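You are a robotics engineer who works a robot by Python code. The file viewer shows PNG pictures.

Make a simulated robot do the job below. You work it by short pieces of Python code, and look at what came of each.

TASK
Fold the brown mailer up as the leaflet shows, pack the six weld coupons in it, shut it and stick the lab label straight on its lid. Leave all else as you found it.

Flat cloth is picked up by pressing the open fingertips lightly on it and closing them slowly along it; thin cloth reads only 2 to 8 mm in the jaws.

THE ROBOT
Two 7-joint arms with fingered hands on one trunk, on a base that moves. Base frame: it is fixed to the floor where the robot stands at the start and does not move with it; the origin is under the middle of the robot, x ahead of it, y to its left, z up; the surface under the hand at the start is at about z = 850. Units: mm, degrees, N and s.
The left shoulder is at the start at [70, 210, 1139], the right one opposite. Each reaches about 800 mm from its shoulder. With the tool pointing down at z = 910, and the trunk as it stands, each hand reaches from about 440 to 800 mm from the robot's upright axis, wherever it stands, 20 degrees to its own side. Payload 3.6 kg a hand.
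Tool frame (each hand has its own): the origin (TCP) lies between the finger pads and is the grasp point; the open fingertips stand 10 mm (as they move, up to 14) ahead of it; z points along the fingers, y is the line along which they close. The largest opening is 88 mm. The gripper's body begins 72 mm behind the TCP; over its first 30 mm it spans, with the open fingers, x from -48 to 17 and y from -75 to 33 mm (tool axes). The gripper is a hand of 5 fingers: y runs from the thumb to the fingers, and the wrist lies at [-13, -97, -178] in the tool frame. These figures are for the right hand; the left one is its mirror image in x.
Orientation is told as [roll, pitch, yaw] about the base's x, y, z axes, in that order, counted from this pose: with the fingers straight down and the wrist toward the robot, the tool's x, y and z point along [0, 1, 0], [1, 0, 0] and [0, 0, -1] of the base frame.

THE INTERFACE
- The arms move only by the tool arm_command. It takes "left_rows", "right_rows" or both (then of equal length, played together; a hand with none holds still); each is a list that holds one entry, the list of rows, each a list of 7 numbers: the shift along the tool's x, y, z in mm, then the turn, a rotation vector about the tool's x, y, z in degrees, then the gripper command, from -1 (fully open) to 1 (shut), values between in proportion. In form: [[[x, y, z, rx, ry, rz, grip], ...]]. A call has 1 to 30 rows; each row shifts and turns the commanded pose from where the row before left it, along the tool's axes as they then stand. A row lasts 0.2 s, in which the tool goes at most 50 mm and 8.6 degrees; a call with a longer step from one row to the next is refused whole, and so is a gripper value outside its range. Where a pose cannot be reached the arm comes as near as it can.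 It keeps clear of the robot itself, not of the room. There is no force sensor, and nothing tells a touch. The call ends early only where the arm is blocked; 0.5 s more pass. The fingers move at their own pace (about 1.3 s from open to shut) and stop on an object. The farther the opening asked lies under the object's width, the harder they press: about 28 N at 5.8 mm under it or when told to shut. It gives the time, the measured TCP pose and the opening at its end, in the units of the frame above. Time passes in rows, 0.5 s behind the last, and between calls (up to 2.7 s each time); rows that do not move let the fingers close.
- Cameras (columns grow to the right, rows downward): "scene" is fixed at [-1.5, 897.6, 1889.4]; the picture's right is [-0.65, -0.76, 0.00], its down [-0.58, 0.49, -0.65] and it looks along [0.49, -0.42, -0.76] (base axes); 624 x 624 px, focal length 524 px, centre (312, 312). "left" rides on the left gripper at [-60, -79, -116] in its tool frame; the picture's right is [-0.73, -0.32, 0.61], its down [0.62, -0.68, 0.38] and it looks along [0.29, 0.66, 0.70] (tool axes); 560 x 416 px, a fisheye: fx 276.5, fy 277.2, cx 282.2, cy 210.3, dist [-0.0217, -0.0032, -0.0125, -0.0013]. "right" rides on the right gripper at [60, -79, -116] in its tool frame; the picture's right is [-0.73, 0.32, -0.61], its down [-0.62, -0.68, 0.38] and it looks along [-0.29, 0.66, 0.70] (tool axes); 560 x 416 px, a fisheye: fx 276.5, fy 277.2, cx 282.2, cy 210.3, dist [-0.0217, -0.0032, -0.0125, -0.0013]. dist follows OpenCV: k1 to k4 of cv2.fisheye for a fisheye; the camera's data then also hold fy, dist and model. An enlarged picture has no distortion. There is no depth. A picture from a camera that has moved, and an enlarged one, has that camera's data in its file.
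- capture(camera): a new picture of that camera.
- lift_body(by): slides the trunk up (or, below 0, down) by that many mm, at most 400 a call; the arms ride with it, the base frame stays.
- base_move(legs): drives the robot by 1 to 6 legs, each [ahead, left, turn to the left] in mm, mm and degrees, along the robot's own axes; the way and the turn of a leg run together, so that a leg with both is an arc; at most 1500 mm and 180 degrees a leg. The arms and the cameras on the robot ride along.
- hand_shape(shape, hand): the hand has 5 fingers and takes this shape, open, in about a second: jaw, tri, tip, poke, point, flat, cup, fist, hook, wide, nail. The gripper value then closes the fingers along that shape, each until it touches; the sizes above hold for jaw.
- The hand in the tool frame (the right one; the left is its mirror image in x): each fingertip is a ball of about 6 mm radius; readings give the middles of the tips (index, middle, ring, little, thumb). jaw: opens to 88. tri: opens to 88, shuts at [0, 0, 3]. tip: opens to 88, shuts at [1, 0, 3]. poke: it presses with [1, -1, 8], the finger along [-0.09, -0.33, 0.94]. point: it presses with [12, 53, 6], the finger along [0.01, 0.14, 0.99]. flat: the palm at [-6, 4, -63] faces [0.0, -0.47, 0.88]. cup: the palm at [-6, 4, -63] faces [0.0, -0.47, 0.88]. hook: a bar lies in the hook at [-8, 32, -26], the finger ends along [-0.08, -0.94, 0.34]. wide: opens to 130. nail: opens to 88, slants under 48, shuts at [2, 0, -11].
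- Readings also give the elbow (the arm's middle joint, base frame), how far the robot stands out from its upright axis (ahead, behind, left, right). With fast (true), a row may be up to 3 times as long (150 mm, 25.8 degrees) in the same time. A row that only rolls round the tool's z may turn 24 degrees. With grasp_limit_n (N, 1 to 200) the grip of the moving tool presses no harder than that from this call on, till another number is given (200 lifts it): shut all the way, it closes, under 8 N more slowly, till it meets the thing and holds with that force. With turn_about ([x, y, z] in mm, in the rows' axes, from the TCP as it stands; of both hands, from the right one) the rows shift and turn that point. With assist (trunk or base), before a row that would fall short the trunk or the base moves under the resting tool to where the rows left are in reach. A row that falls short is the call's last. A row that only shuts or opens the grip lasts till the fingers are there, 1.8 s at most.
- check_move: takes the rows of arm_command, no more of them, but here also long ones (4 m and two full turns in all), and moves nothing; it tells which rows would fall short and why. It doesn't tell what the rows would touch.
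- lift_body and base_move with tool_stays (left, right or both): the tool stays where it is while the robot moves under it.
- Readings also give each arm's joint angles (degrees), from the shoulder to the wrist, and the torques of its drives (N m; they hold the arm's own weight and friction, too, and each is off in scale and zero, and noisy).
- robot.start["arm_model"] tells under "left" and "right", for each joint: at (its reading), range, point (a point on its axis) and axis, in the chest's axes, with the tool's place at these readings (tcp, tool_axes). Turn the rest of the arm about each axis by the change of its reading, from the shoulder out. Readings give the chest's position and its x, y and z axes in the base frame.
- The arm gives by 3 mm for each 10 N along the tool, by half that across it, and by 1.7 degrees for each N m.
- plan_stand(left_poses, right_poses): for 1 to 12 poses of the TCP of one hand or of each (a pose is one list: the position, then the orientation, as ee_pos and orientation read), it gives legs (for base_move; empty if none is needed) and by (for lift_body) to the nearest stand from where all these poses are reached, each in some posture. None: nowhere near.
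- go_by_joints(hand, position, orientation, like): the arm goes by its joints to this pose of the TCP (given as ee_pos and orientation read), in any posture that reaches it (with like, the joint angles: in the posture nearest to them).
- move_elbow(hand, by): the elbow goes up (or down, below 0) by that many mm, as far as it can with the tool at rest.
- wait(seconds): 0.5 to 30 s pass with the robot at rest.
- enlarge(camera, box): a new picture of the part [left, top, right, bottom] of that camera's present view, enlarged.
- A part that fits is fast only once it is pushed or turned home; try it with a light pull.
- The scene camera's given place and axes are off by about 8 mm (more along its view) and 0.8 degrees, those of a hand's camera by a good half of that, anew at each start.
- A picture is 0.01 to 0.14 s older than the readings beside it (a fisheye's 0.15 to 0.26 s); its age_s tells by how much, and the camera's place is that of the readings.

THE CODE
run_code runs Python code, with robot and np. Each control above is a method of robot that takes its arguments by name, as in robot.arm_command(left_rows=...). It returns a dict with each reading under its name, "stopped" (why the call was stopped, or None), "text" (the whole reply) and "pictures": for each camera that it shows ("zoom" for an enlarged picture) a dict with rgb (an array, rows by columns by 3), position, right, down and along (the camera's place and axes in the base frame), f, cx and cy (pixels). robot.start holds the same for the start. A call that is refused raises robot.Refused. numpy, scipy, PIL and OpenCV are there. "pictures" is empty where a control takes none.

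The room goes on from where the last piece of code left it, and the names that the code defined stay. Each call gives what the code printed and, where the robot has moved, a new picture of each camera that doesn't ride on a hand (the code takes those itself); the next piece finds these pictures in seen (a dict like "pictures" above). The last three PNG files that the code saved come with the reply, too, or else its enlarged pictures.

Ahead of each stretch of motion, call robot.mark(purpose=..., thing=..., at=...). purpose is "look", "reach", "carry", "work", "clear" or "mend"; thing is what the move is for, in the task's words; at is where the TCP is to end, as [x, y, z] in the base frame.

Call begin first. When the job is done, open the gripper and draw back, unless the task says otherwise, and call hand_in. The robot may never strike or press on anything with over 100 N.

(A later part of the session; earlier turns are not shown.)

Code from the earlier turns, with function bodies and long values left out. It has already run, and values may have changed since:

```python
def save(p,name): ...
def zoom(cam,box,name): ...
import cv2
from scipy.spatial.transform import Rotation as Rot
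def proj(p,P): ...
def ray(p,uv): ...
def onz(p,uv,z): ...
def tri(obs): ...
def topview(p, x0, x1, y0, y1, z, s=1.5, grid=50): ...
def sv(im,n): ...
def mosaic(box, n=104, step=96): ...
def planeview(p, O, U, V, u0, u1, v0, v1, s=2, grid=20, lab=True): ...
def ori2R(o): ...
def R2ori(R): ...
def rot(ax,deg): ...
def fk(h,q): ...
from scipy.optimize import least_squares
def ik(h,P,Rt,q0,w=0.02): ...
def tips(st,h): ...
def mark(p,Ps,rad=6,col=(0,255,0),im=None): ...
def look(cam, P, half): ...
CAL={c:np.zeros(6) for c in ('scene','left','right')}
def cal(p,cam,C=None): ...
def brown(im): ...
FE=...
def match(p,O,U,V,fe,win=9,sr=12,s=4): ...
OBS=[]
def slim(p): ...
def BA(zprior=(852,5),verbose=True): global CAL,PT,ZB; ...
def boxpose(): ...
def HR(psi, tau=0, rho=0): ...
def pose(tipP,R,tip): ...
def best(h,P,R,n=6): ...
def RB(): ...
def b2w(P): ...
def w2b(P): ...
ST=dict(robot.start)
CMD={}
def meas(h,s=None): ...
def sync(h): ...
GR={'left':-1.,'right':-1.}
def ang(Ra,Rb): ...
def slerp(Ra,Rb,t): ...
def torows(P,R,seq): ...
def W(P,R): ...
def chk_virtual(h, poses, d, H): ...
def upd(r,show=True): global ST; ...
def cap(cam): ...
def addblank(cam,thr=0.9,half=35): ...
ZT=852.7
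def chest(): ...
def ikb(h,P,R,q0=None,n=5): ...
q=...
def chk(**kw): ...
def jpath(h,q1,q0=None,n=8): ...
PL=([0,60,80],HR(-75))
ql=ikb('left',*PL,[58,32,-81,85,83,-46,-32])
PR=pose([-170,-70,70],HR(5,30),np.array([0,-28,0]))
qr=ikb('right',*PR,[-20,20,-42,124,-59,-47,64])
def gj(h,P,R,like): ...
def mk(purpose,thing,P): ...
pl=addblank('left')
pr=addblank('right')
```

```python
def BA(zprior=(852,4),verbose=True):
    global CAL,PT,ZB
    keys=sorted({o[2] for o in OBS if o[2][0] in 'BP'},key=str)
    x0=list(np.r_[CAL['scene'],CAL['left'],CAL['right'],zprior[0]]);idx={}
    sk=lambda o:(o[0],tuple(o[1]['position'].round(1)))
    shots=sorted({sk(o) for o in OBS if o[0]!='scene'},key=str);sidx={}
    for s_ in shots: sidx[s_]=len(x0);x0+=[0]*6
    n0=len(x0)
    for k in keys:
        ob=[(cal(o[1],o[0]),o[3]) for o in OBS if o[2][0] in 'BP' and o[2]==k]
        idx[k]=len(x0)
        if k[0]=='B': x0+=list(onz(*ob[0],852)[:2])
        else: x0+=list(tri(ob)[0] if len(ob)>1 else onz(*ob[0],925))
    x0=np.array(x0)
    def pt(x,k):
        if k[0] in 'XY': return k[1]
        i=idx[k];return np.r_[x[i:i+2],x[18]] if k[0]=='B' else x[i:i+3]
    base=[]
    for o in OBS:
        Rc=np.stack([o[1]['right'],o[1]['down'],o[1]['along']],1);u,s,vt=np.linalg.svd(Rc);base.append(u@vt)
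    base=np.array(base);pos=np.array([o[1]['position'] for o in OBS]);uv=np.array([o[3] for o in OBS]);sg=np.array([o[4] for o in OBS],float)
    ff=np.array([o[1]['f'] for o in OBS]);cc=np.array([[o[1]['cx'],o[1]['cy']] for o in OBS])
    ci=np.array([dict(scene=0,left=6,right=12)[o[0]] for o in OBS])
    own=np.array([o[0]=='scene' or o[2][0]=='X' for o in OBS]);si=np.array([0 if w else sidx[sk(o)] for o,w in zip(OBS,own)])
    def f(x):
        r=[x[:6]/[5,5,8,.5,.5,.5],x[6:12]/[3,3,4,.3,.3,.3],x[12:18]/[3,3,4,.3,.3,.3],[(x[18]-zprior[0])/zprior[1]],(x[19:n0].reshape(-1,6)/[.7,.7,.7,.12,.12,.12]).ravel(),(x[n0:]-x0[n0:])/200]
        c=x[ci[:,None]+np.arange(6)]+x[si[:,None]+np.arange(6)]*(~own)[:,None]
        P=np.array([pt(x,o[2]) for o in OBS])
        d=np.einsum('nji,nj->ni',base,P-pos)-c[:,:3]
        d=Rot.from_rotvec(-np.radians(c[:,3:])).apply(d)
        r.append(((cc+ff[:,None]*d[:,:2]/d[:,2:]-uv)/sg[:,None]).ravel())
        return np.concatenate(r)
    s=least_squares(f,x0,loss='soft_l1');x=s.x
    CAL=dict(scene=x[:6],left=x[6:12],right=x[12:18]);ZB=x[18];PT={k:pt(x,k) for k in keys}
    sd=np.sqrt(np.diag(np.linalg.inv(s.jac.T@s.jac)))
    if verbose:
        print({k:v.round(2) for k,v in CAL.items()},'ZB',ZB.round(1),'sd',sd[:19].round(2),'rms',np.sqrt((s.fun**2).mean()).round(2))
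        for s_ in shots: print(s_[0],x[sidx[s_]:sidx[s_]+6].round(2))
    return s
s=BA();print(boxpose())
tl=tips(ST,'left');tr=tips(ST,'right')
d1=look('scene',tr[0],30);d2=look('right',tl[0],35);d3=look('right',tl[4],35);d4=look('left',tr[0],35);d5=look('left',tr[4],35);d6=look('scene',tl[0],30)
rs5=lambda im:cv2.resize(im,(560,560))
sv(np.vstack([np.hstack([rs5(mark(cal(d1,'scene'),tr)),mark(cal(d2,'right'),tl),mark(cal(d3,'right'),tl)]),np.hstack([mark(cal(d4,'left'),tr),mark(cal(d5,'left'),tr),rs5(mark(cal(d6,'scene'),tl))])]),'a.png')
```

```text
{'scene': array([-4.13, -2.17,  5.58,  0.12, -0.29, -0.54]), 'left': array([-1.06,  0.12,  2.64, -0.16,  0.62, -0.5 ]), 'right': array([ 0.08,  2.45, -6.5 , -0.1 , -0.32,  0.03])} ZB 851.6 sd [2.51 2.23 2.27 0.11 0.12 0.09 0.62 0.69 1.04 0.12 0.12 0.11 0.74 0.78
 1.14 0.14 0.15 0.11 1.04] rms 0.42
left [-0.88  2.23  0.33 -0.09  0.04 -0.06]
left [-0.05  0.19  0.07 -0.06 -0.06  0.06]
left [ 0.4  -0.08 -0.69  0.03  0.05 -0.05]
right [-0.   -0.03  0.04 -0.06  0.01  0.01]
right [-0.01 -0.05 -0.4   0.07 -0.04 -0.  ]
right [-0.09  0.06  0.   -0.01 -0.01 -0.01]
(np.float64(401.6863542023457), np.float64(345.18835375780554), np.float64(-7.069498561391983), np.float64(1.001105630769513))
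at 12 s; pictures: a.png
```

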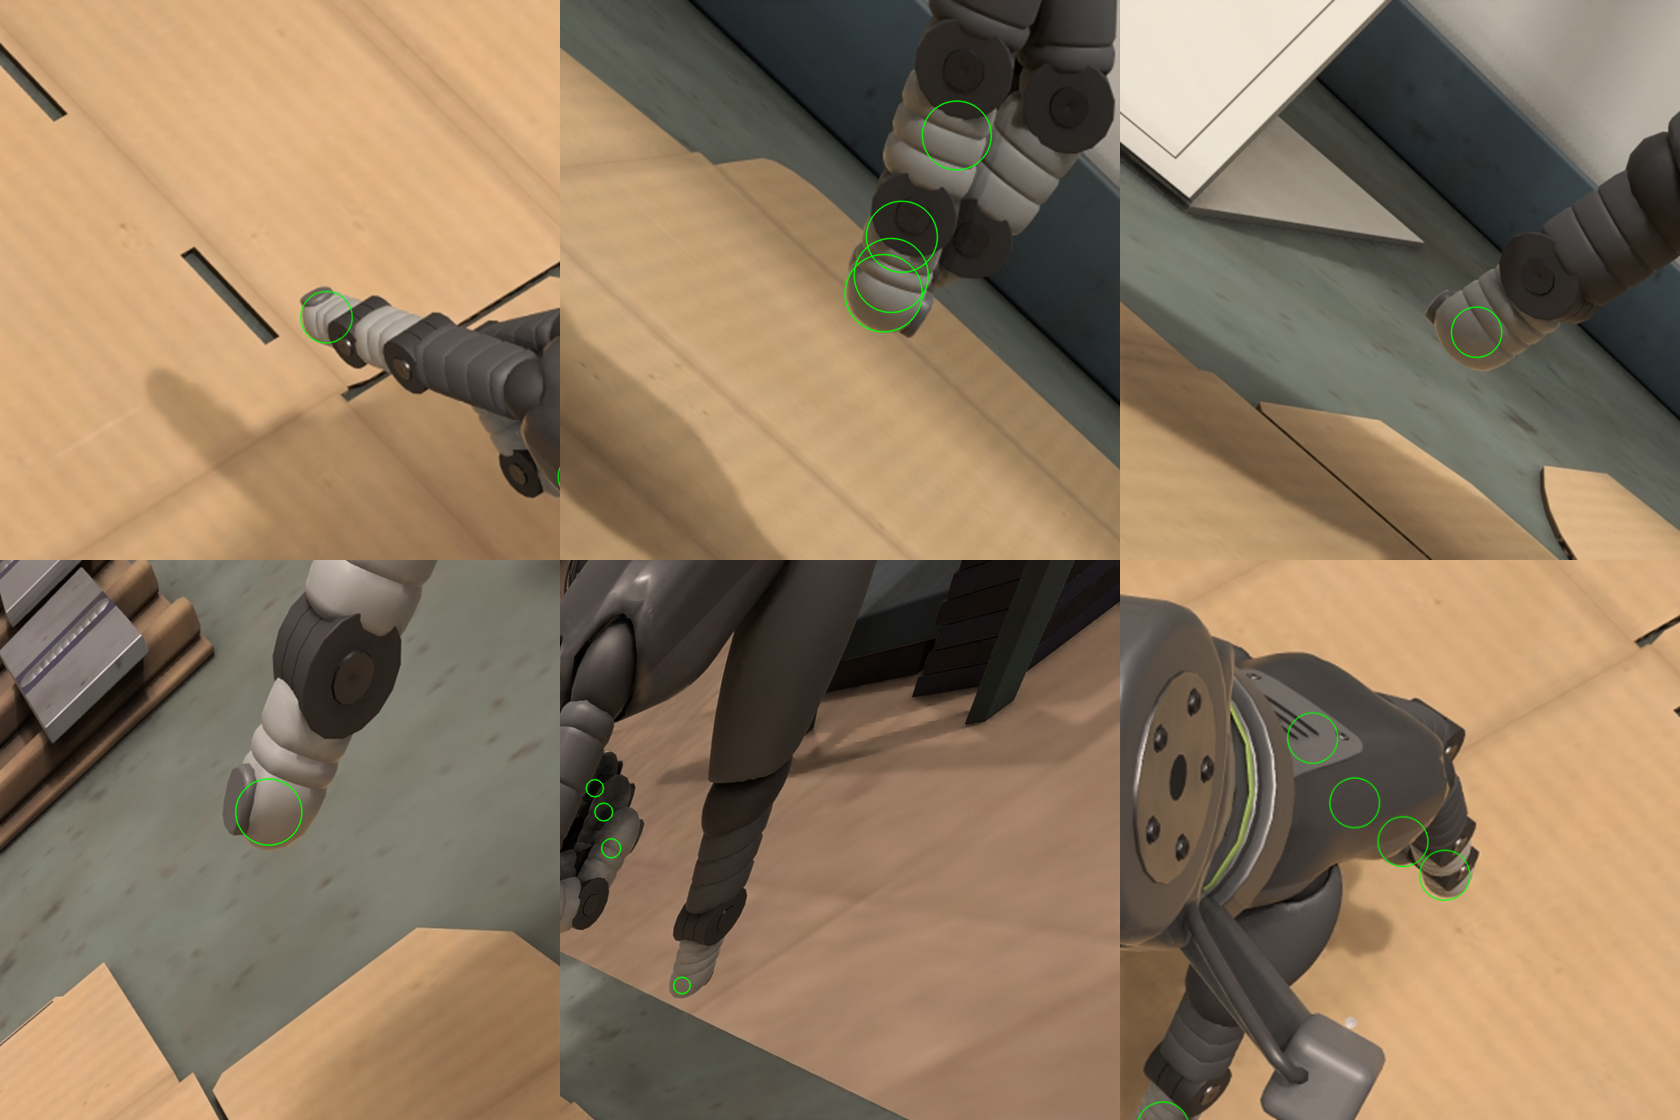

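```python
ZT=850.0;BOX=dict(o=np.array([401.7,345.2,ZT]),a=-7.07)
def cb(h):
    P,R=CMD[h];return w2b(P),RB().T@R
def mb(h):
    P,R=meas(h);return w2b(P),RB().T@R
def tb(h): return w2b(tips(ST,h))
def path(h,wps,v=150,w=35,n=None,start=None,ease=True):
    # wps: (P,R[,g]) in the box frame; even pace with soft ends
    P,R=start or cb(h);K=[(P,R,GR[h])]
    for x in wps: K.append((np.array(x[0],float),x[1],x[2] if len(x)>2 and x[2] is not None else K[-1][2]))
    d=[max(np.linalg.norm(b[0]-a[0])/v,ang(a[1],b[1])/w,abs(b[2]-a[2])*0.6,1e-4) for a,b in zip(K,K[1:])]
    c=np.r_[0,np.cumsum(d)];T=c[-1]
    N=n or max(1,int(np.ceil(T/0.2+(1 if ease else 0))))
    sp=np.ones(N)
    if ease and N>2: sp[0]=sp[-1]=0.5
    ts=np.cumsum(sp)/sp.sum()*T;out=[]
    for t in ts:
        i=min(np.searchsorted(c,t-1e-9)-1,len(d)-1);i=max(i,0);f=min(1,(t-c[i])/d[i]);a,b=K[i],K[i+1]
        out.append((a[0]+(b[0]-a[0])*f,slerp(a[1],b[1],f),a[2]+(b[2]-a[2])*f))
    return out
def run(left=None,right=None,check=True,dry=False,show=True,**kw):
    seqs={h:s for h,s in (('left',left),('right',right)) if s}
    N=max(len(s) for s in seqs.values())
    seqs={h:[(*W(P,R),g) for P,R,g in list(s)+[s[-1]]*(N-len(s))] for h,s in seqs.items()}
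    for i in range(0,N,30):
        a={h+'_rows':[torows(*CMD[h],s[i:i+30])] for h,s in seqs.items()}
        if check or dry:
            t=robot.check_move(**a)['text']
            if dry or not t.startswith('every row'):
                print('CHECK:',t.split('fingertips at')[0][:500]);return False
        r=robot.arm_command(**a,**kw)
        for h,s in seqs.items():
            e=s[i:i+30][-1];CMD[h]=(e[0],e[1]);GR[h]=e[2]
        upd(r,show and i+30>=N or bool(r.get('stopped')))
        if r.get('stopped'):
            print(r['text'][:600]);return False
    return True
TQ0={h:np.array(ST[h+'_joint torques']) for h in ('left','right')}
mk('reach','base of the brown mailer',[0,50,7])
sl=path('left',[([-2,50,25],HR(-75))],v=120);sl+=path('left',[([-2,50,7],HR(-75))],v=30,start=sl[-1][:2])
PR=pose([-168,-60,35],HR(3,30),np.array([0,-28,0]))
run(left=sl,right=path('right',[(*PR,0.05)],v=60))
print(ST['left_fingertips'],ST['right_fingertips'],ST['left_joint torques'],TQ0['left']);print(tb('left').round(1),tb('right').round(1))
tr=tips(ST,'right')
d4=look('left',(tr[0]+tr[4])/2,50);d5=look('right',(tr[0]+tr[4])/2,80);d1=look('scene',(tr[0]+tr[4])/2,30)
sv(np.hstack([mark(cal(d4,'left'),tr),mark(cal(d5,'right'),tr),rs5(mark(cal(d1,'scene'),tr))]),'a.png')
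```

```text
left box [-0.7 51.1 12.6] ori [  0.3  -1.1 -82.1] open 87.8 q [ 60.  33. -85.  86.  84. -42. -31.] dev [1.3 1.1 5.6] 1.1
right box [-143.3  -57.6   50. ] ori [ -0.1 -29.8  -3.9] open 41.9 q [-26.  12. -36. 131. -47. -49.  45.] dev [0.5 1.2 1. ] 0.2
[[-4.8, 49.1, 2.7], [9.6, 48.8, 3.9], [23.0, 49.9, 0.4], [36.0, 48.2, -15.5], [-0.1, -50.1, 0.9]] [[0.7, 26.7, -11.4], [-7.1, -3.4, -40.4], [-20.8, -6.5, -46.4], [-30.8, -7.3, -51.6], [1.0, -27.9, -11.4]] [7.97, 0.54, 1.69, 0.97, -0.28, -0.32, 0.0] [12.67  0.    6.46  1.87  0.32  0.34  0.03]
[[  7.4   2.4  10.8]
 [ 21.2   6.4   9.7]
 [ 34.4   8.8  13.3]
 [ 46.4  14.1  29.2]
 [-13.7  99.5  10.7]] [[-125.9  -55.9   73.2]
 [-165.9  -65.9   83.4]
 [-170.8  -79.9   87.1]
 [-173.6  -90.    91.2]
 [-173.2  -58.2   46. ]]
at 15 s; pictures: scene, a.png
```

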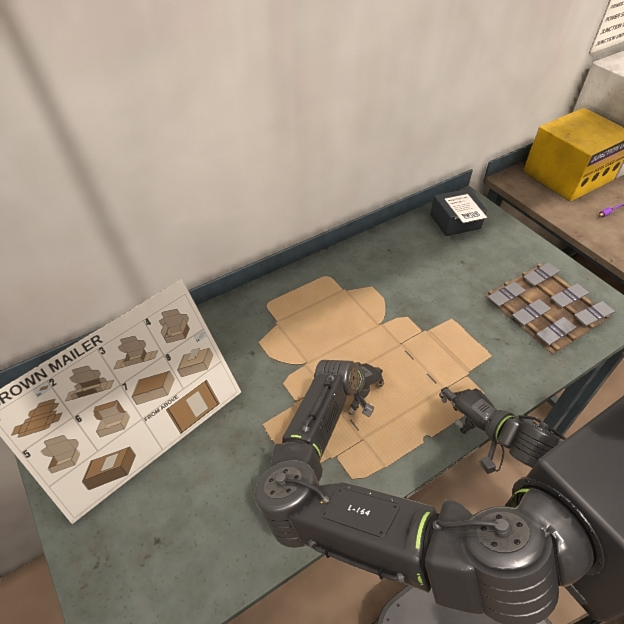

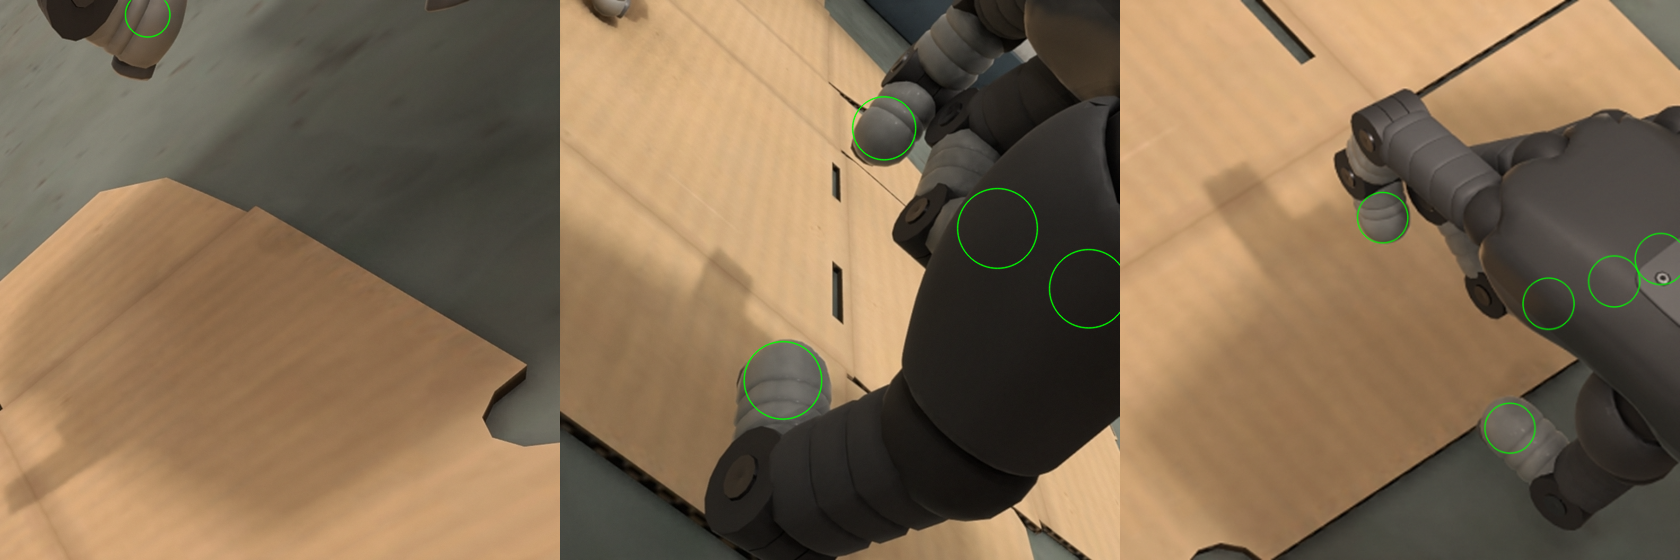

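```python
P,R=meas('right')
X,e=tri([(cal(d1,'scene'),np.array([425,503])*624/560),(cal(d5,'right'),(179,477))]);print('IP disc tool',(R.T@(X-P)).round(1),e)
X,e=tri([(cal(d1,'scene'),np.array([226,180])*624/560),(cal(d5,'right'),(338,75))]);print('index DIP disc tool',(R.T@(X-P)).round(1),e)
pl=cap('left');print(proj(cal(pl,'left'),tr))
d4=look('left',tr[4],35)
sv(np.hstack([cv2.resize(mark(cal(pl,'left'),tr),(754,560)),mark(cal(d4,'left'),tr)]),'a.png')
```

```text
IP disc tool [  4.5 -44.9 -14.8] [0.7, 0.7]
index DIP disc tool [  3.8  38.6 -12.9] [0.7, 0.7]
[[367.10391808 -22.7031227 ]
 [399.97579767 -53.57791112]
 [392.89042562 -59.83313335]
 [386.29470476 -64.86451074]
 [438.00196301 -12.8398859 ]]
at 15 s; pictures: a.png
```

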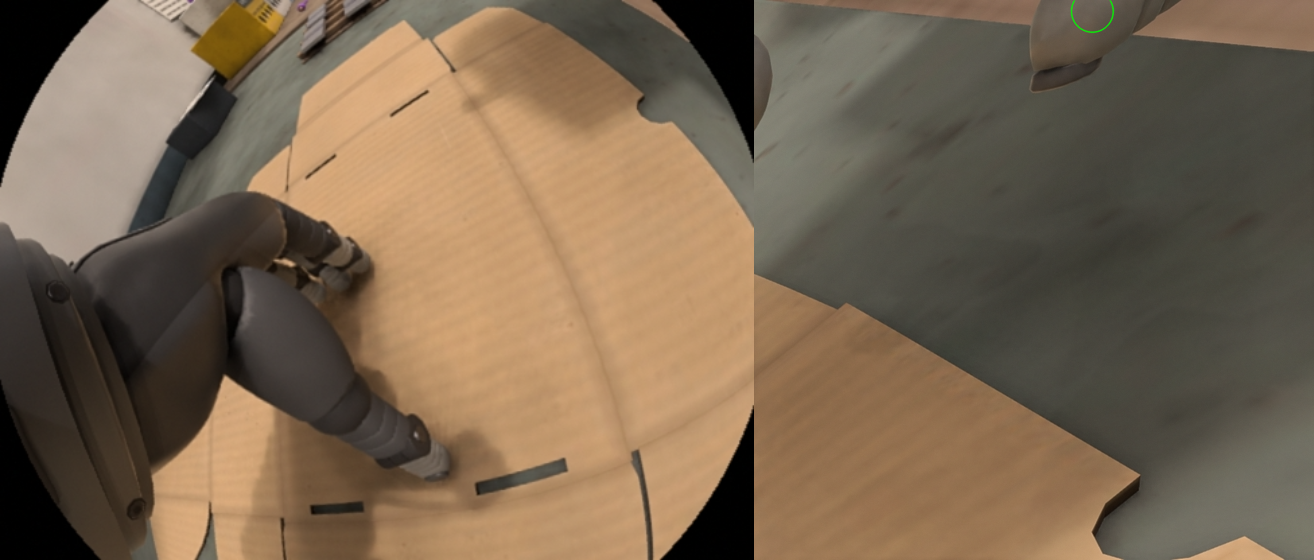

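```python
for box in ([380,-50,480,50],[370,0,510,60],[390,0,490,20]):
    try:
        z=robot.enlarge(camera='left',box=box)['pictures']['zoom'];print(box,z['rgb'].shape,z['f'],proj(cal(z,'left'),tr[4]));zz=z
        if box[1]<0: break
    except Exception as ex: print(box,ex)
P,R=meas('right')
im=planeview(cal(zz,'left'),P+R@[1,0,0],-R[:,2],R[:,1],-10,45,-65,50,8,5)
sv(im,'a.png');sv(mark(cal(zz,'left'),tr),'b.png')
print(R.T@(cal(zz,'left')['position']-P))
```

```text
[380, -50, 480, 50] -50 is not a number from 0 to 416
[370, 0, 510, 60] (560, 560, 3) 316.0 [181.4764334  249.95807263]
[390, 0, 490, 20] (560, 560, 3) 343.3 [148.73164426 271.62169726]
[166.10029718 101.75485495 -28.5649288 ]
at 15 s; pictures: a.png, b.png
```

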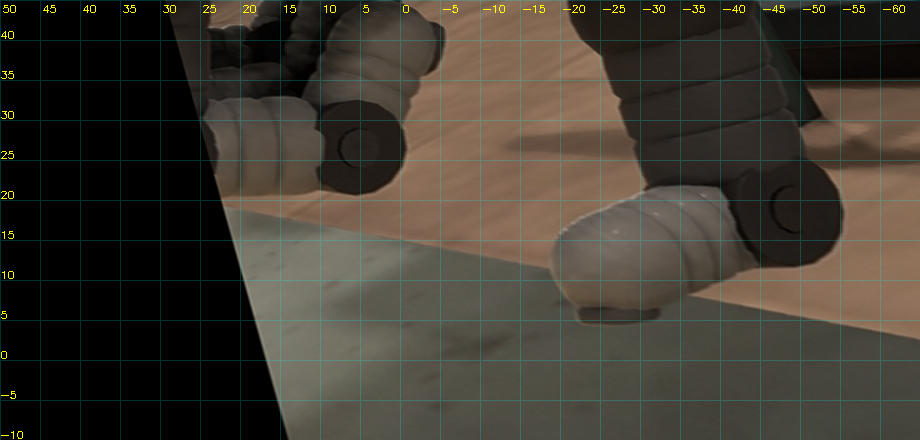

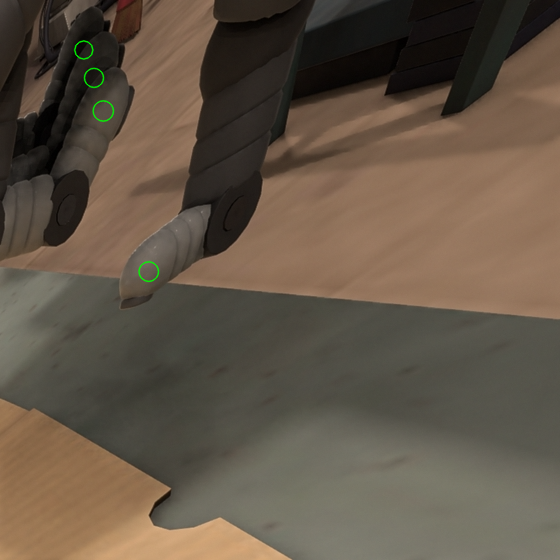

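```python
TN=np.array([1,-27.9,-11.4])
Rf=HR(0,4)
mk('reach','front wall of the brown mailer',pose([-157,-55,8],Rf,TN)[0])
s1=path('right',[pose([-168,-55,20],Rf,TN)],v=80,w=30)
s1+=path('right',[pose([-168,-55,7.5],Rf,TN)],v=25,start=s1[-1][:2])
run(right=s1)
def side(h,cam,half=45,u0=-15,u1=45,v0=-70,v1=50,s=7):
    P,R=meas(h);t=tips(ST,h)
    z=cal(look(cam,t[4],half),cam)
    return planeview(z,P,-R[:,2],R[:,1],u0,u1,v0,v1,s,10),z
print(tb('right').round(1),ST['right_fingertips'],ST['right_joint torques'])
im,z=side('right','left');sv(im,'a.png');z2=cal(look('right',tips(ST,'right')[4],45),'right');sv(np.hstack([z['rgb'],z2['rgb']]),'b.png')
```

```text
left box [-0.8 51.4 12.4] ori [  0.3  -1.2 -82.2] open 87.8 q [ 60.  33. -84.  86.  84. -42. -32.] dev [1.2 1.4 5.4] 1.2
right box [-140.2  -55.8   -1.8] ori [-0.3 -4.  -7.1] open 41.9 q [-13.   8. -34. 125. -24. -76.  34.] dev [-0.8  0.2  0.1] 0.3
[[-114.4  -55.    11.4]
 [-146.4  -62.7   38.3]
 [-149.9  -76.3   44.1]
 [-151.1  -86.3   49.3]
 [-169.6  -54.8    9.1]] [[0.7, 26.7, -11.4], [-7.1, -3.4, -40.4], [-20.8, -6.5, -46.4], [-30.8, -7.3, -51.6], [0.9, -28.6, -12.9]] [2.22, -0.84, 0.24, 5.6, -0.43, 0.56, 0.16]
at 18 s; pictures: scene, a.png, b.png
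```

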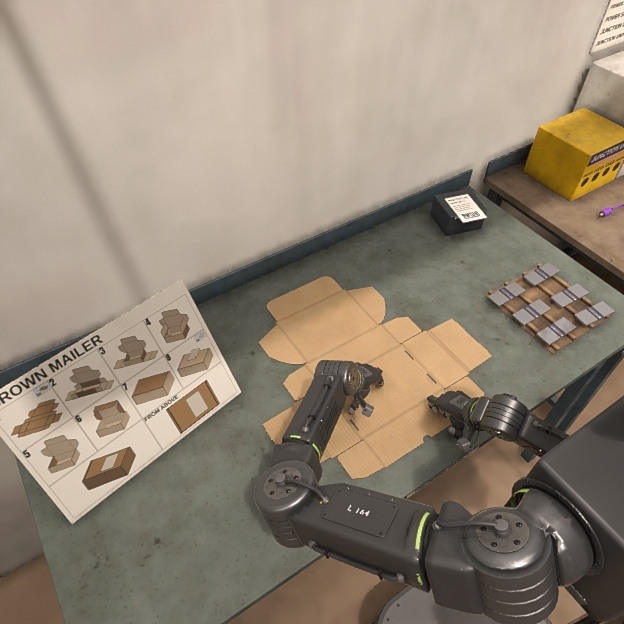

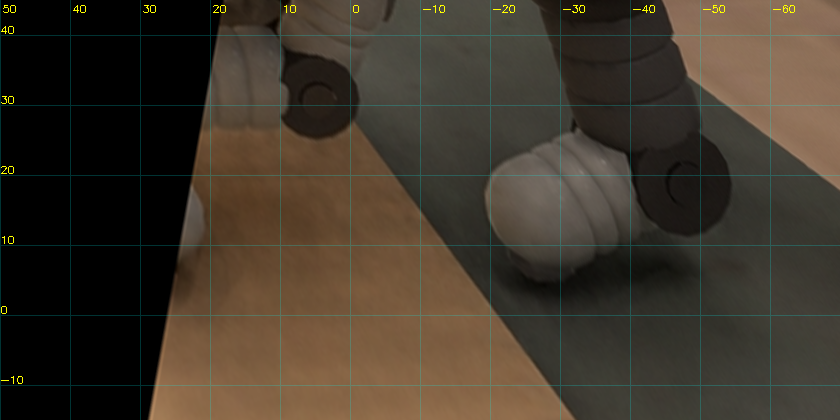

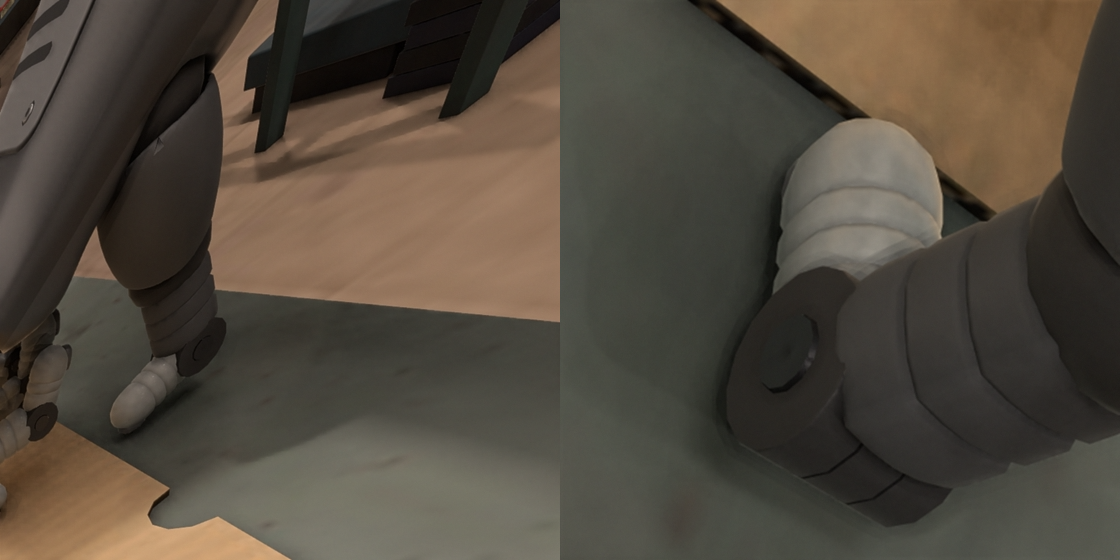

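```python
mk('work','front wall of the brown mailer',pose([-155,-55,7.5],Rf,TN)[0])
run(right=path('right',[pose([-155,-55,7.5],Rf,TN)],v=20))
print(tb('right').round(1),ST['right_fingertips'],ST['right_joint torques'])
im,z=side('right','left');sv(im,'a.png');z2=cal(look('right',tips(ST,'right')[4],45),'right');sv(np.hstack([z['rgb'],z2['rgb']]),'b.png')
```

```text
left box [-0.7 50.4  9.6] ori [  0.2  -0.9 -82. ] open 87.8 q [ 60.  33. -85.  86.  84. -43. -31.] dev [1.3 0.4 2.6] 0.9
right box [-128.7  -56.8   -1.1] ori [-0.2 -4.  -7.1] open 41.8 q [-11.   7. -33. 124. -22. -76.  33.] dev [-2.3 -0.8  0.8] 0.2
[[-102.9  -56.    12.1]
 [-134.9  -63.7   39. ]
 [-138.4  -77.4   44.8]
 [-139.6  -87.4   50. ]
 [-158.8  -55.     8. ]] [[0.7, 26.7, -11.4], [-7.1, -3.4, -40.4], [-20.8, -6.5, -46.4], [-30.8, -7.3, -51.6], [1.7, -29.4, -11.2]] [4.68, -0.81, 0.79, 5.6, -0.68, 0.94, 0.15]
at 19 s; pictures: scene, a.png, b.png
```

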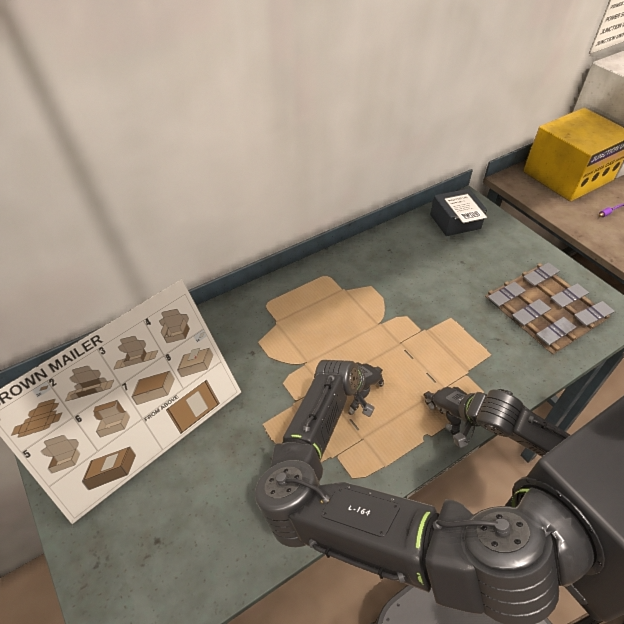

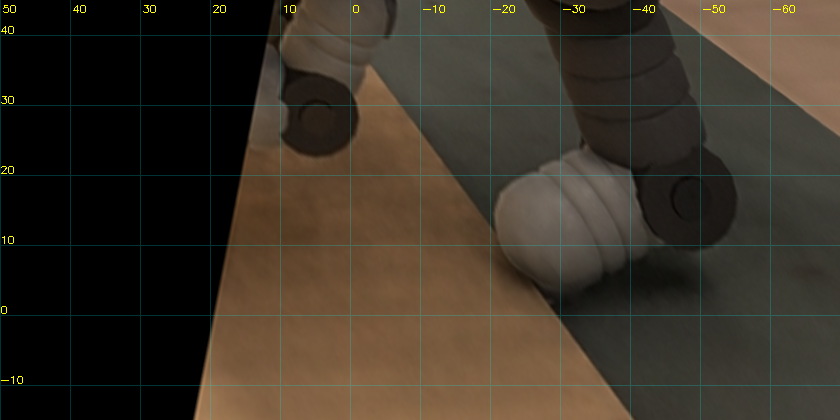

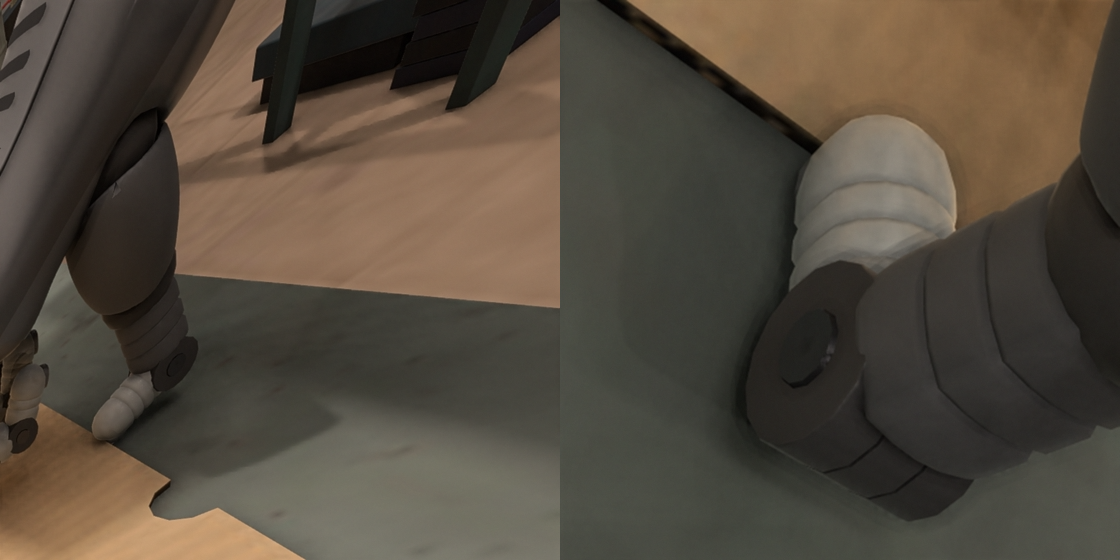

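```python
def arcpt(th,r,H=(-75.5,1.0),off=(-5,8),v=-55):
    t=np.radians(th);return np.array([H[0]-r*np.cos(t)+off[0],v,H[1]+r*np.sin(t)+off[1]])
wp=[pose(arcpt(t,74.5),Rf,TN) for t in (4,8,12,16)]
mk('work','front wall of the brown mailer',wp[-1][0])
run(right=path('right',wp,v=25))
print(tb('right').round(1),ST['right_fingertips'],ST['right_joint torques'],ST['left_fingertips'],ST['left_joint torques'])
im,z=side('right','left');sv(im,'a.png');z2=cal(look('right',tips(ST,'right')[4],60),'right');sv(np.hstack([z['rgb'],z2['rgb']]),'b.png')
```

```text
left box [-0.6 49.  11.4] ori [  0.3  -1.  -81.9] open 81.3 q [ 60.  33. -85.  86.  84. -42. -31.] dev [ 1.4 -1.   4.4] 1.1
right box [-123.9  -56.4   20. ] ori [-0.2 -4.  -7.1] open 41.5 q [ -9.   7. -34. 127. -21. -81.  32.] dev [-0.4 -0.4 -0.1] 0.2
[[ -98.1  -55.7   33.2]
 [-130.1  -63.3   60.1]
 [-133.6  -77.    65.9]
 [-134.8  -87.    71.1]
 [-151.   -55.    29.2]] [[0.7, 26.7, -11.4], [-7.1, -3.4, -40.4], [-20.8, -6.5, -46.4], [-30.8, -7.3, -51.6], [1.3, -26.4, -11.1]] [2.81, -0.64, 0.17, 5.59, -0.27, 0.51, 0.07] [[-4.8, 49.1, 2.7], [8.7, 51.2, 3.4], [23.0, 49.9, 0.4], [36.0, 48.2, -15.5], [0.1, -46.6, 2.0]] [7.2, 1.86, 0.15, 0.62, -0.21, -1.47, -0.02]
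at 24 s; pictures: scene, a.png, b.png
```

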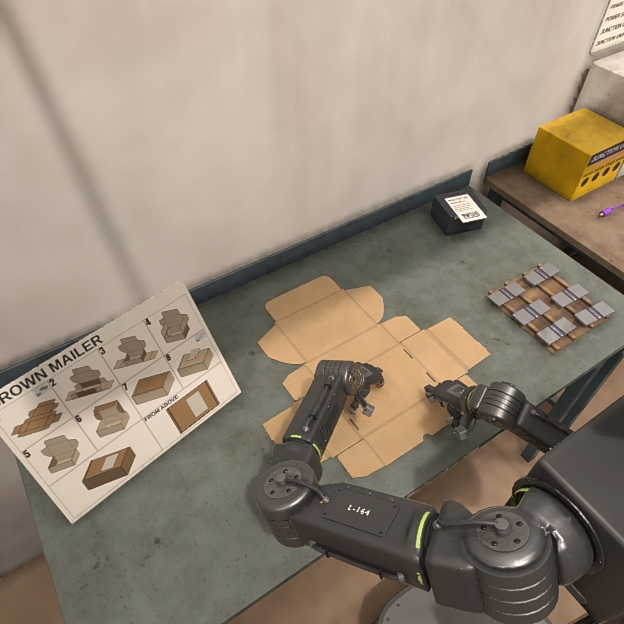

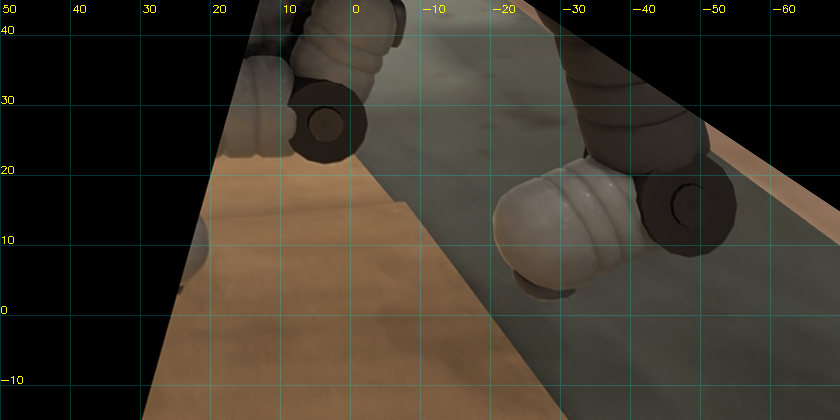

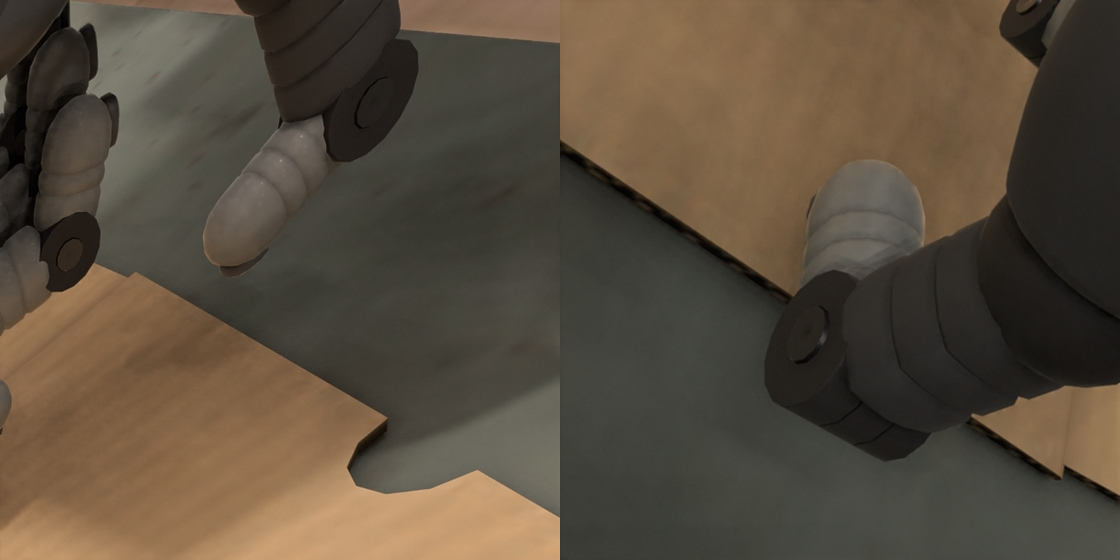

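```python
def track(fes=None,cams=('scene',),thr=0.9,sr=14,upd_=True,verbose=True):
    Ub=RB()[:,0];Vb=RB()[:,1];Oe=b2w([0.5,-1.4,1.6]);A=[];B=[]
    for cam in cams:
        p=cal(cap(cam),cam)
        for fe in (fes or FE):
            P=Oe+fe[0]*Ub+fe[1]*Vb;uv=proj(p,P)
            if cam!='scene' and (not(12<uv[0]<548 and 12<uv[1]<404) or np.hypot(*(uv-[282,210]))>280): continue
            d=np.linalg.norm(P-p['position'])
            z=look(cam,P,52 if cam=='scene' else int(np.clip(276*36/d,35,100)))
            c,du,dv,uv=match(cal(z,cam),Oe,Ub,Vb,fe,sr=sr)
            if c>thr and max(abs(du),abs(dv))<sr-.5:
                A.append(fe[0]+.5+1j*(fe[1]-1.4));B.append(A[-1]+du+1j*dv)
                if verbose: print(cam,fe,round(c,2),du,dv)
    a=np.array(A);b=np.array(B);keep=np.ones(len(a),bool)
    for it in range(4):
        m=np.sum((b[keep]-b[keep].mean())*np.conj(a[keep]-a[keep].mean()));m/=abs(m);o=b[keep].mean()-m*a[keep].mean()
        e=abs(m*a+o-b);keep=e<max(1.2,2*np.median(e))
    print('shift',np.round([o.real,o.imag],1),'turn',round(np.degrees(np.angle(m)),2),'n',keep.sum(),len(a),'res',e.round(1))
    if upd_:
        BOX['o']=b2w([o.real,o.imag,0]);BOX['a']+=np.degrees(np.angle(m));print(BOX)
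track(cams=('scene','left','right'))
```

```text
scene (-26, 113) 0.97 1.5 -0.5
scene (-56, 113) 0.98 1.5 -0.5
scene (55, -111) 0.99 4.25 0.0
scene (24, -111) 0.99 4.25 -0.25
scene (-26, -111) 0.98 4.25 -0.75
scene (-57, -111) 0.95 5.25 -1.0
scene (273, -174) 1.0 5.25 2.0
scene (220, -174) 1.0 5.0 1.5
scene (136, -186) 1.0 5.25 0.5
scene (149, -161) 1.0 4.75 0.25
scene (80, -184) 0.99 5.25 0.0
scene (298, -105) 1.0 4.25 2.5
scene (304, 110) 1.0 1.5 3.0
scene (274, 178) 1.0 1.0 2.5
scene (157, -106) 0.97 4.25 1.25
scene (370, -95) 1.0 4.25 3.25
scene (370, 97) 1.0 2.0 3.5
scene (71, 281) 1.0 -0.25 0.5
scene (80, 186) 0.99 0.75 0.75
scene (137, 189) 1.0 0.75 1.25
scene (-155, 12) 1.0 -4.0 -13.0
scene (-155, -10) 1.0 -9.75 3.5
scene (-138, 189) 0.99 1.0 -1.5
scene (75, -196) 1.0 5.25 0.0
scene (-155, 117) 1.0 1.75 -2.0
left (56, 113) 0.93 0.5 -1.75
left (25, 113) 0.92 2.0 -1.75
left (-26, 113) 0.93 1.25 -2.25
left (-56, 113) 0.96 0.75 -2.5
left (136, -186) 1.0 6.5 -4.25
left (80, -184) 0.98 5.5 -4.0
left (-155, 12) 0.99 0.5 -5.25
left (-155, -10) 0.96 0.75 -5.25
left (75, -196) 0.99 5.5 -3.75
right (273, -174) 0.99 9.0 1.25
right (220, -174) 0.98 6.25 0.75
right (298, -105) 0.99 7.0 2.75
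right (370, -95) 0.98 7.75 3.25
right (-155, 12) 1.0 -8.0 10.0
right (-155, -10) 1.0 -10.25 13.0
right (-155, 117) 1.0 -8.0 11.0
shift [ 3.  -0.9] turn 0.67 n 28 41 res [ 0.7  1.1  0.2  0.3  0.4  1.1  0.4  0.2  0.2  0.6  0.1  0.1  0.4  0.2
  0.3  0.3  0.2  0.6  0.7  0.5 12.4 14.3  1.   0.   0.7  1.9  1.2  1.2
  1.3  5.2  4.1  3.5  3.5  3.8  4.1  1.6  2.8  3.7 16.7 20.6 16.8]
{'o': array([404.56180071, 343.96120213, 850.        ]), 'a': np.float64(-6.399875609363993)}
at 24 s; pictures: 484_zoom.png, 486_zoom.png, 488_zoom.png
```

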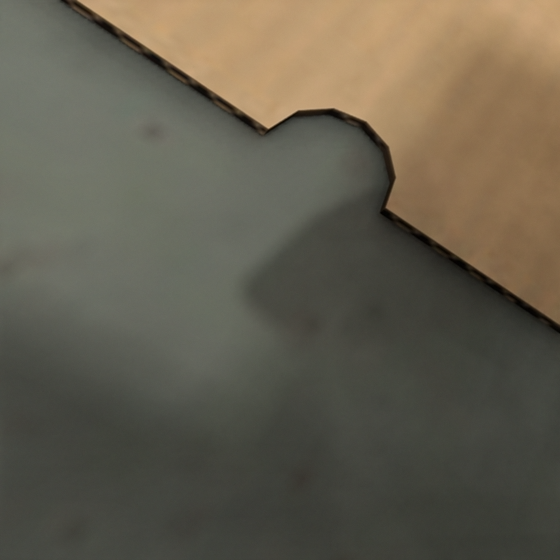

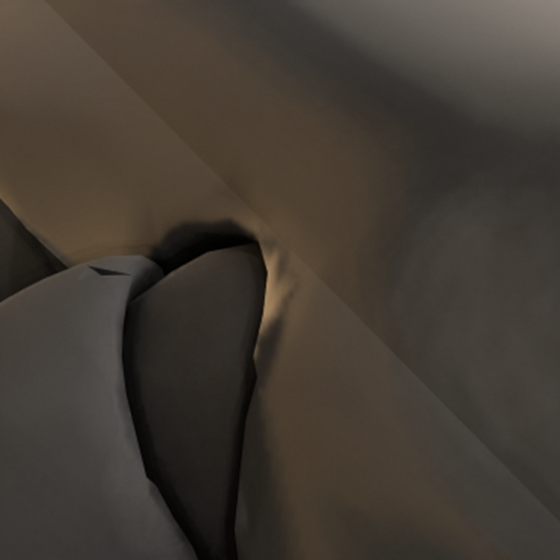

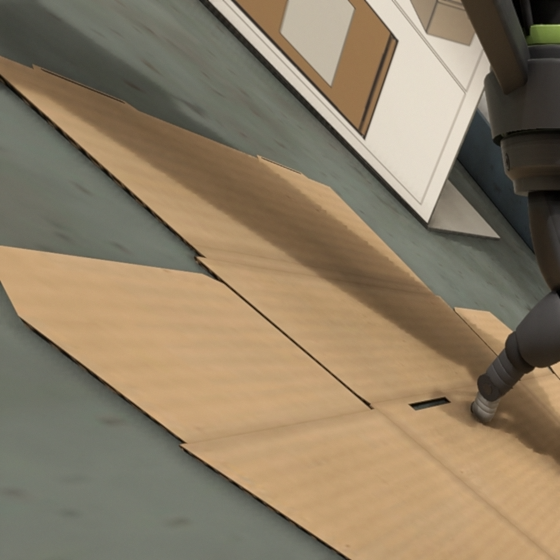

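```python
TP={42:np.array([1,-27.5,-11.3])}
mk('mend','front wall of the brown mailer',[-125,-38,28])
P0,R0b=cb('right');P1,R1=pose([-166,-38,20],HR(0,10),np.array([0.5,-45,-1]))
ims=[]
for f,op in ((1/3,54),(2/3,66),(1,78)):
    run(right=path('right',[(P0+(P1-P0)*f,slerp(R0b,R1,f),1-op/44)],n=2),show=False)
    TP[op]=np.array(ST['right_fingertips'][4]);print(op,ST['right_opening'],ST['right_fingertips'][0],TP[op],tb('right')[4].round(1))
    im,z=side('right','left',half=50,s=5);ims.append(im)
sv(np.hstack(ims),'a.png');upd(ST);print(ST['left_fingertips'],ST['left_joint torques'])
```

```text
54 54.9 [0.2, 32.9, -6.9] [  0.9 -32.   -7.8] [-157.7  -49.2   25.5]
66 65.2 [-0.1, 38.7, 0.0] [ -0.2 -39.9  -1.1] [-162.7  -45.9   20.9]
78 76.8 [0.5, 45.0, 2.7] [  0.4 -46.7   2.6] [-168.8  -38.5   15.9]
left box [-4.1 51.7 11.2] ori [  0.3  -1.3 -82.3] open 83.3 q [ 60.  33. -84.  86.  84. -42. -32.] dev [0.3 0.8 4.2] 1.4
right box [-123.3  -39.    26.5] ori [-0.1 -9.9 -6.6] open 76.8 q [-10.   7. -37. 126. -27. -75.  34.] dev [-1.8 -0.5 -0.3] 0.3
[[-4.8, 49.1, 2.7], [8.9, 49.5, 4.5], [23.0, 49.9, 0.4], [36.0, 48.2, -15.5], [-0.5, -49.4, 1.1]] [7.64, 1.09, 1.26, 0.32, -0.5, -0.56, 0.01]
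at 31 s; pictures: scene, a.png
```

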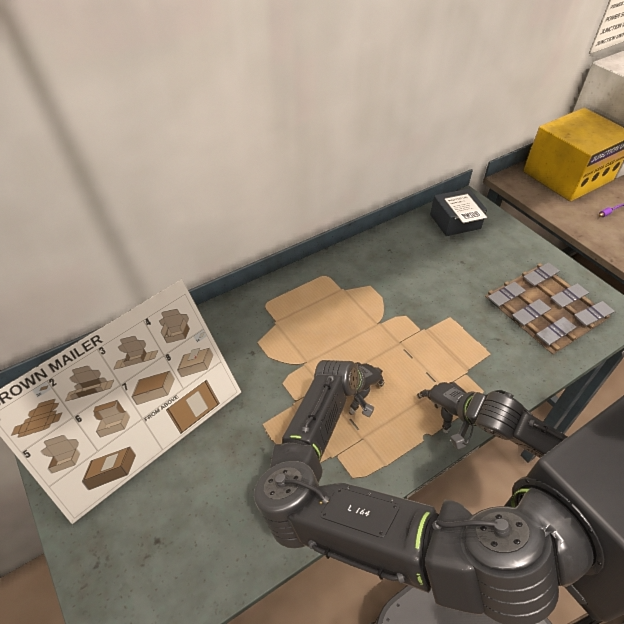

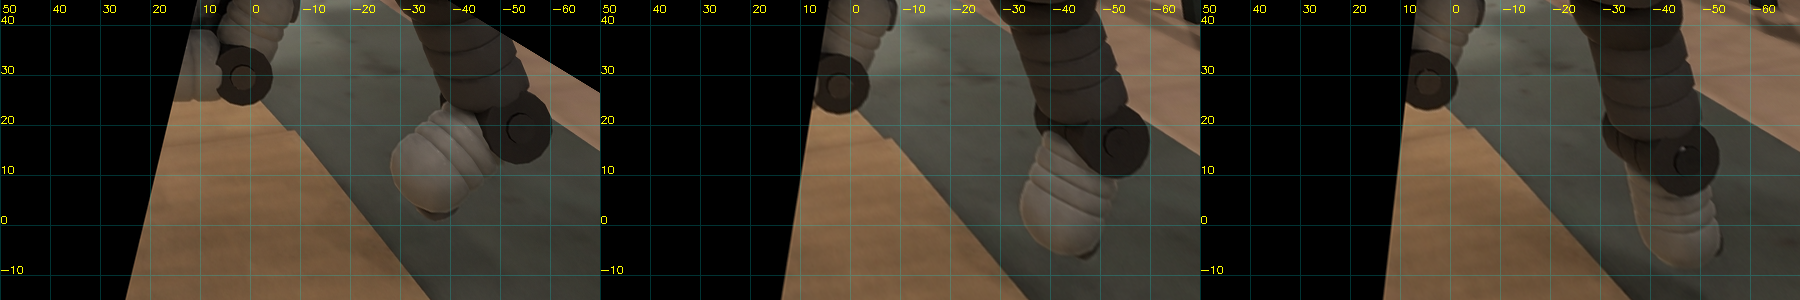

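```python
OPS=[42,48,54,66,78,88];TPS=np.array([[1,-27.5,-11.3],[1,-29.5,-10.3],[.9,-32,-7.8],[0,-39.9,-1.1],[.4,-46.7,2.6],[.3,-49.7,1.9]])
def thumb(op,h='right'):
    t=np.array([np.interp(op,OPS,TPS[:,i]) for i in range(3)])
    if h=='left': t[0]*=-1
    return t
def tpose(c,R,op,h='right'): return (np.array(c,float)-R@thumb(op,h),R,1-op/44)
def keyseq(keys,psi,E,h='right'):
    # keys: (rows, ahead of edge, height, opening, tau); E: point on the edge (u,v)
    d=np.array([np.cos(np.radians(psi)),np.sin(np.radians(psi)),0]);out=[];K=np.array(keys,float)
    for a,b in zip(K,K[1:]):
        for i in range(1,int(b[0])+1):
            k=a+(b-a)*i/b[0];out.append(tpose(np.r_[E,0]+d*k[1]+[0,0,k[2]],HR(psi,k[4]),k[3],h))
    return out
SC=[(0,-12.5,16,78,10),(3,-10,6.5,78,10),(3,-3.3,6.3,78,10),(2,-3.3,7.2,72,10),(2,-2.8,9.3,66,10),(2,-1.2,11.5,60,10),(2,0.8,14,54,11),(2,4.3,18,48,20),(3,8.5,22,46,30)]
sr=keyseq(SC,0,[-154.5,-38])
Pl,Rl=cb('left');sl=path('left',[(Pl-[0,0,1.5],Rl)],n=2)
mk('work','front wall of the brown mailer',sr[-1][0])
run(left=sl,right=sr)
print(tb('right').round(1),ST['right_fingertips'],ST['right_joint torques'],ST['left_fingertips'],ST['left_joint torques'])
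im,z=side('right','left');sv(im,'a.png');z2=cal(look('right',tips(ST,'right')[4],80),'right');sv(np.hstack([z['rgb'],z2['rgb']]),'b.png')
```

```text
left box [-3.9 51.2 10.3] ori [  0.5  -1.2 -82. ] open 78.0 q [ 60.  33. -84.  85.  84. -42. -32.] dev [0.5 0.3 4.8] 1.3
right box [-119.4  -39.6   31.9] ori [  0.2 -29.5  -6.2] open 68.5 q [-15.  14. -42. 123. -49. -56.  54.] dev [-3.7 -0.6  4.7] 0.6
[[ -92.6  -39.6   46.6]
 [-142.9  -46.9   67.8]
 [-148.3  -61.2   73.1]
 [-152.2  -70.7   75.4]
 [-152.8  -40.5    9.4]] [[-0.1, 30.5, 0.4], [-7.1, -2.8, -42.8], [-21.3, -5.0, -50.2], [-30.8, -7.2, -54.2], [-0.8, -40.2, 3.1]] [1.82, 0.82, 1.7, 3.59, -0.42, 0.26, 0.01] [[-4.8, 49.1, 2.7], [9.8, 50.8, 2.5], [23.0, 49.9, 0.4], [36.0, 48.2, -15.5], [1.1, -47.2, 0.9]] [7.02, 0.63, 0.5, 0.53, -0.38, -0.91, 0.06]
at 38 s; pictures: scene, a.png, b.png
```

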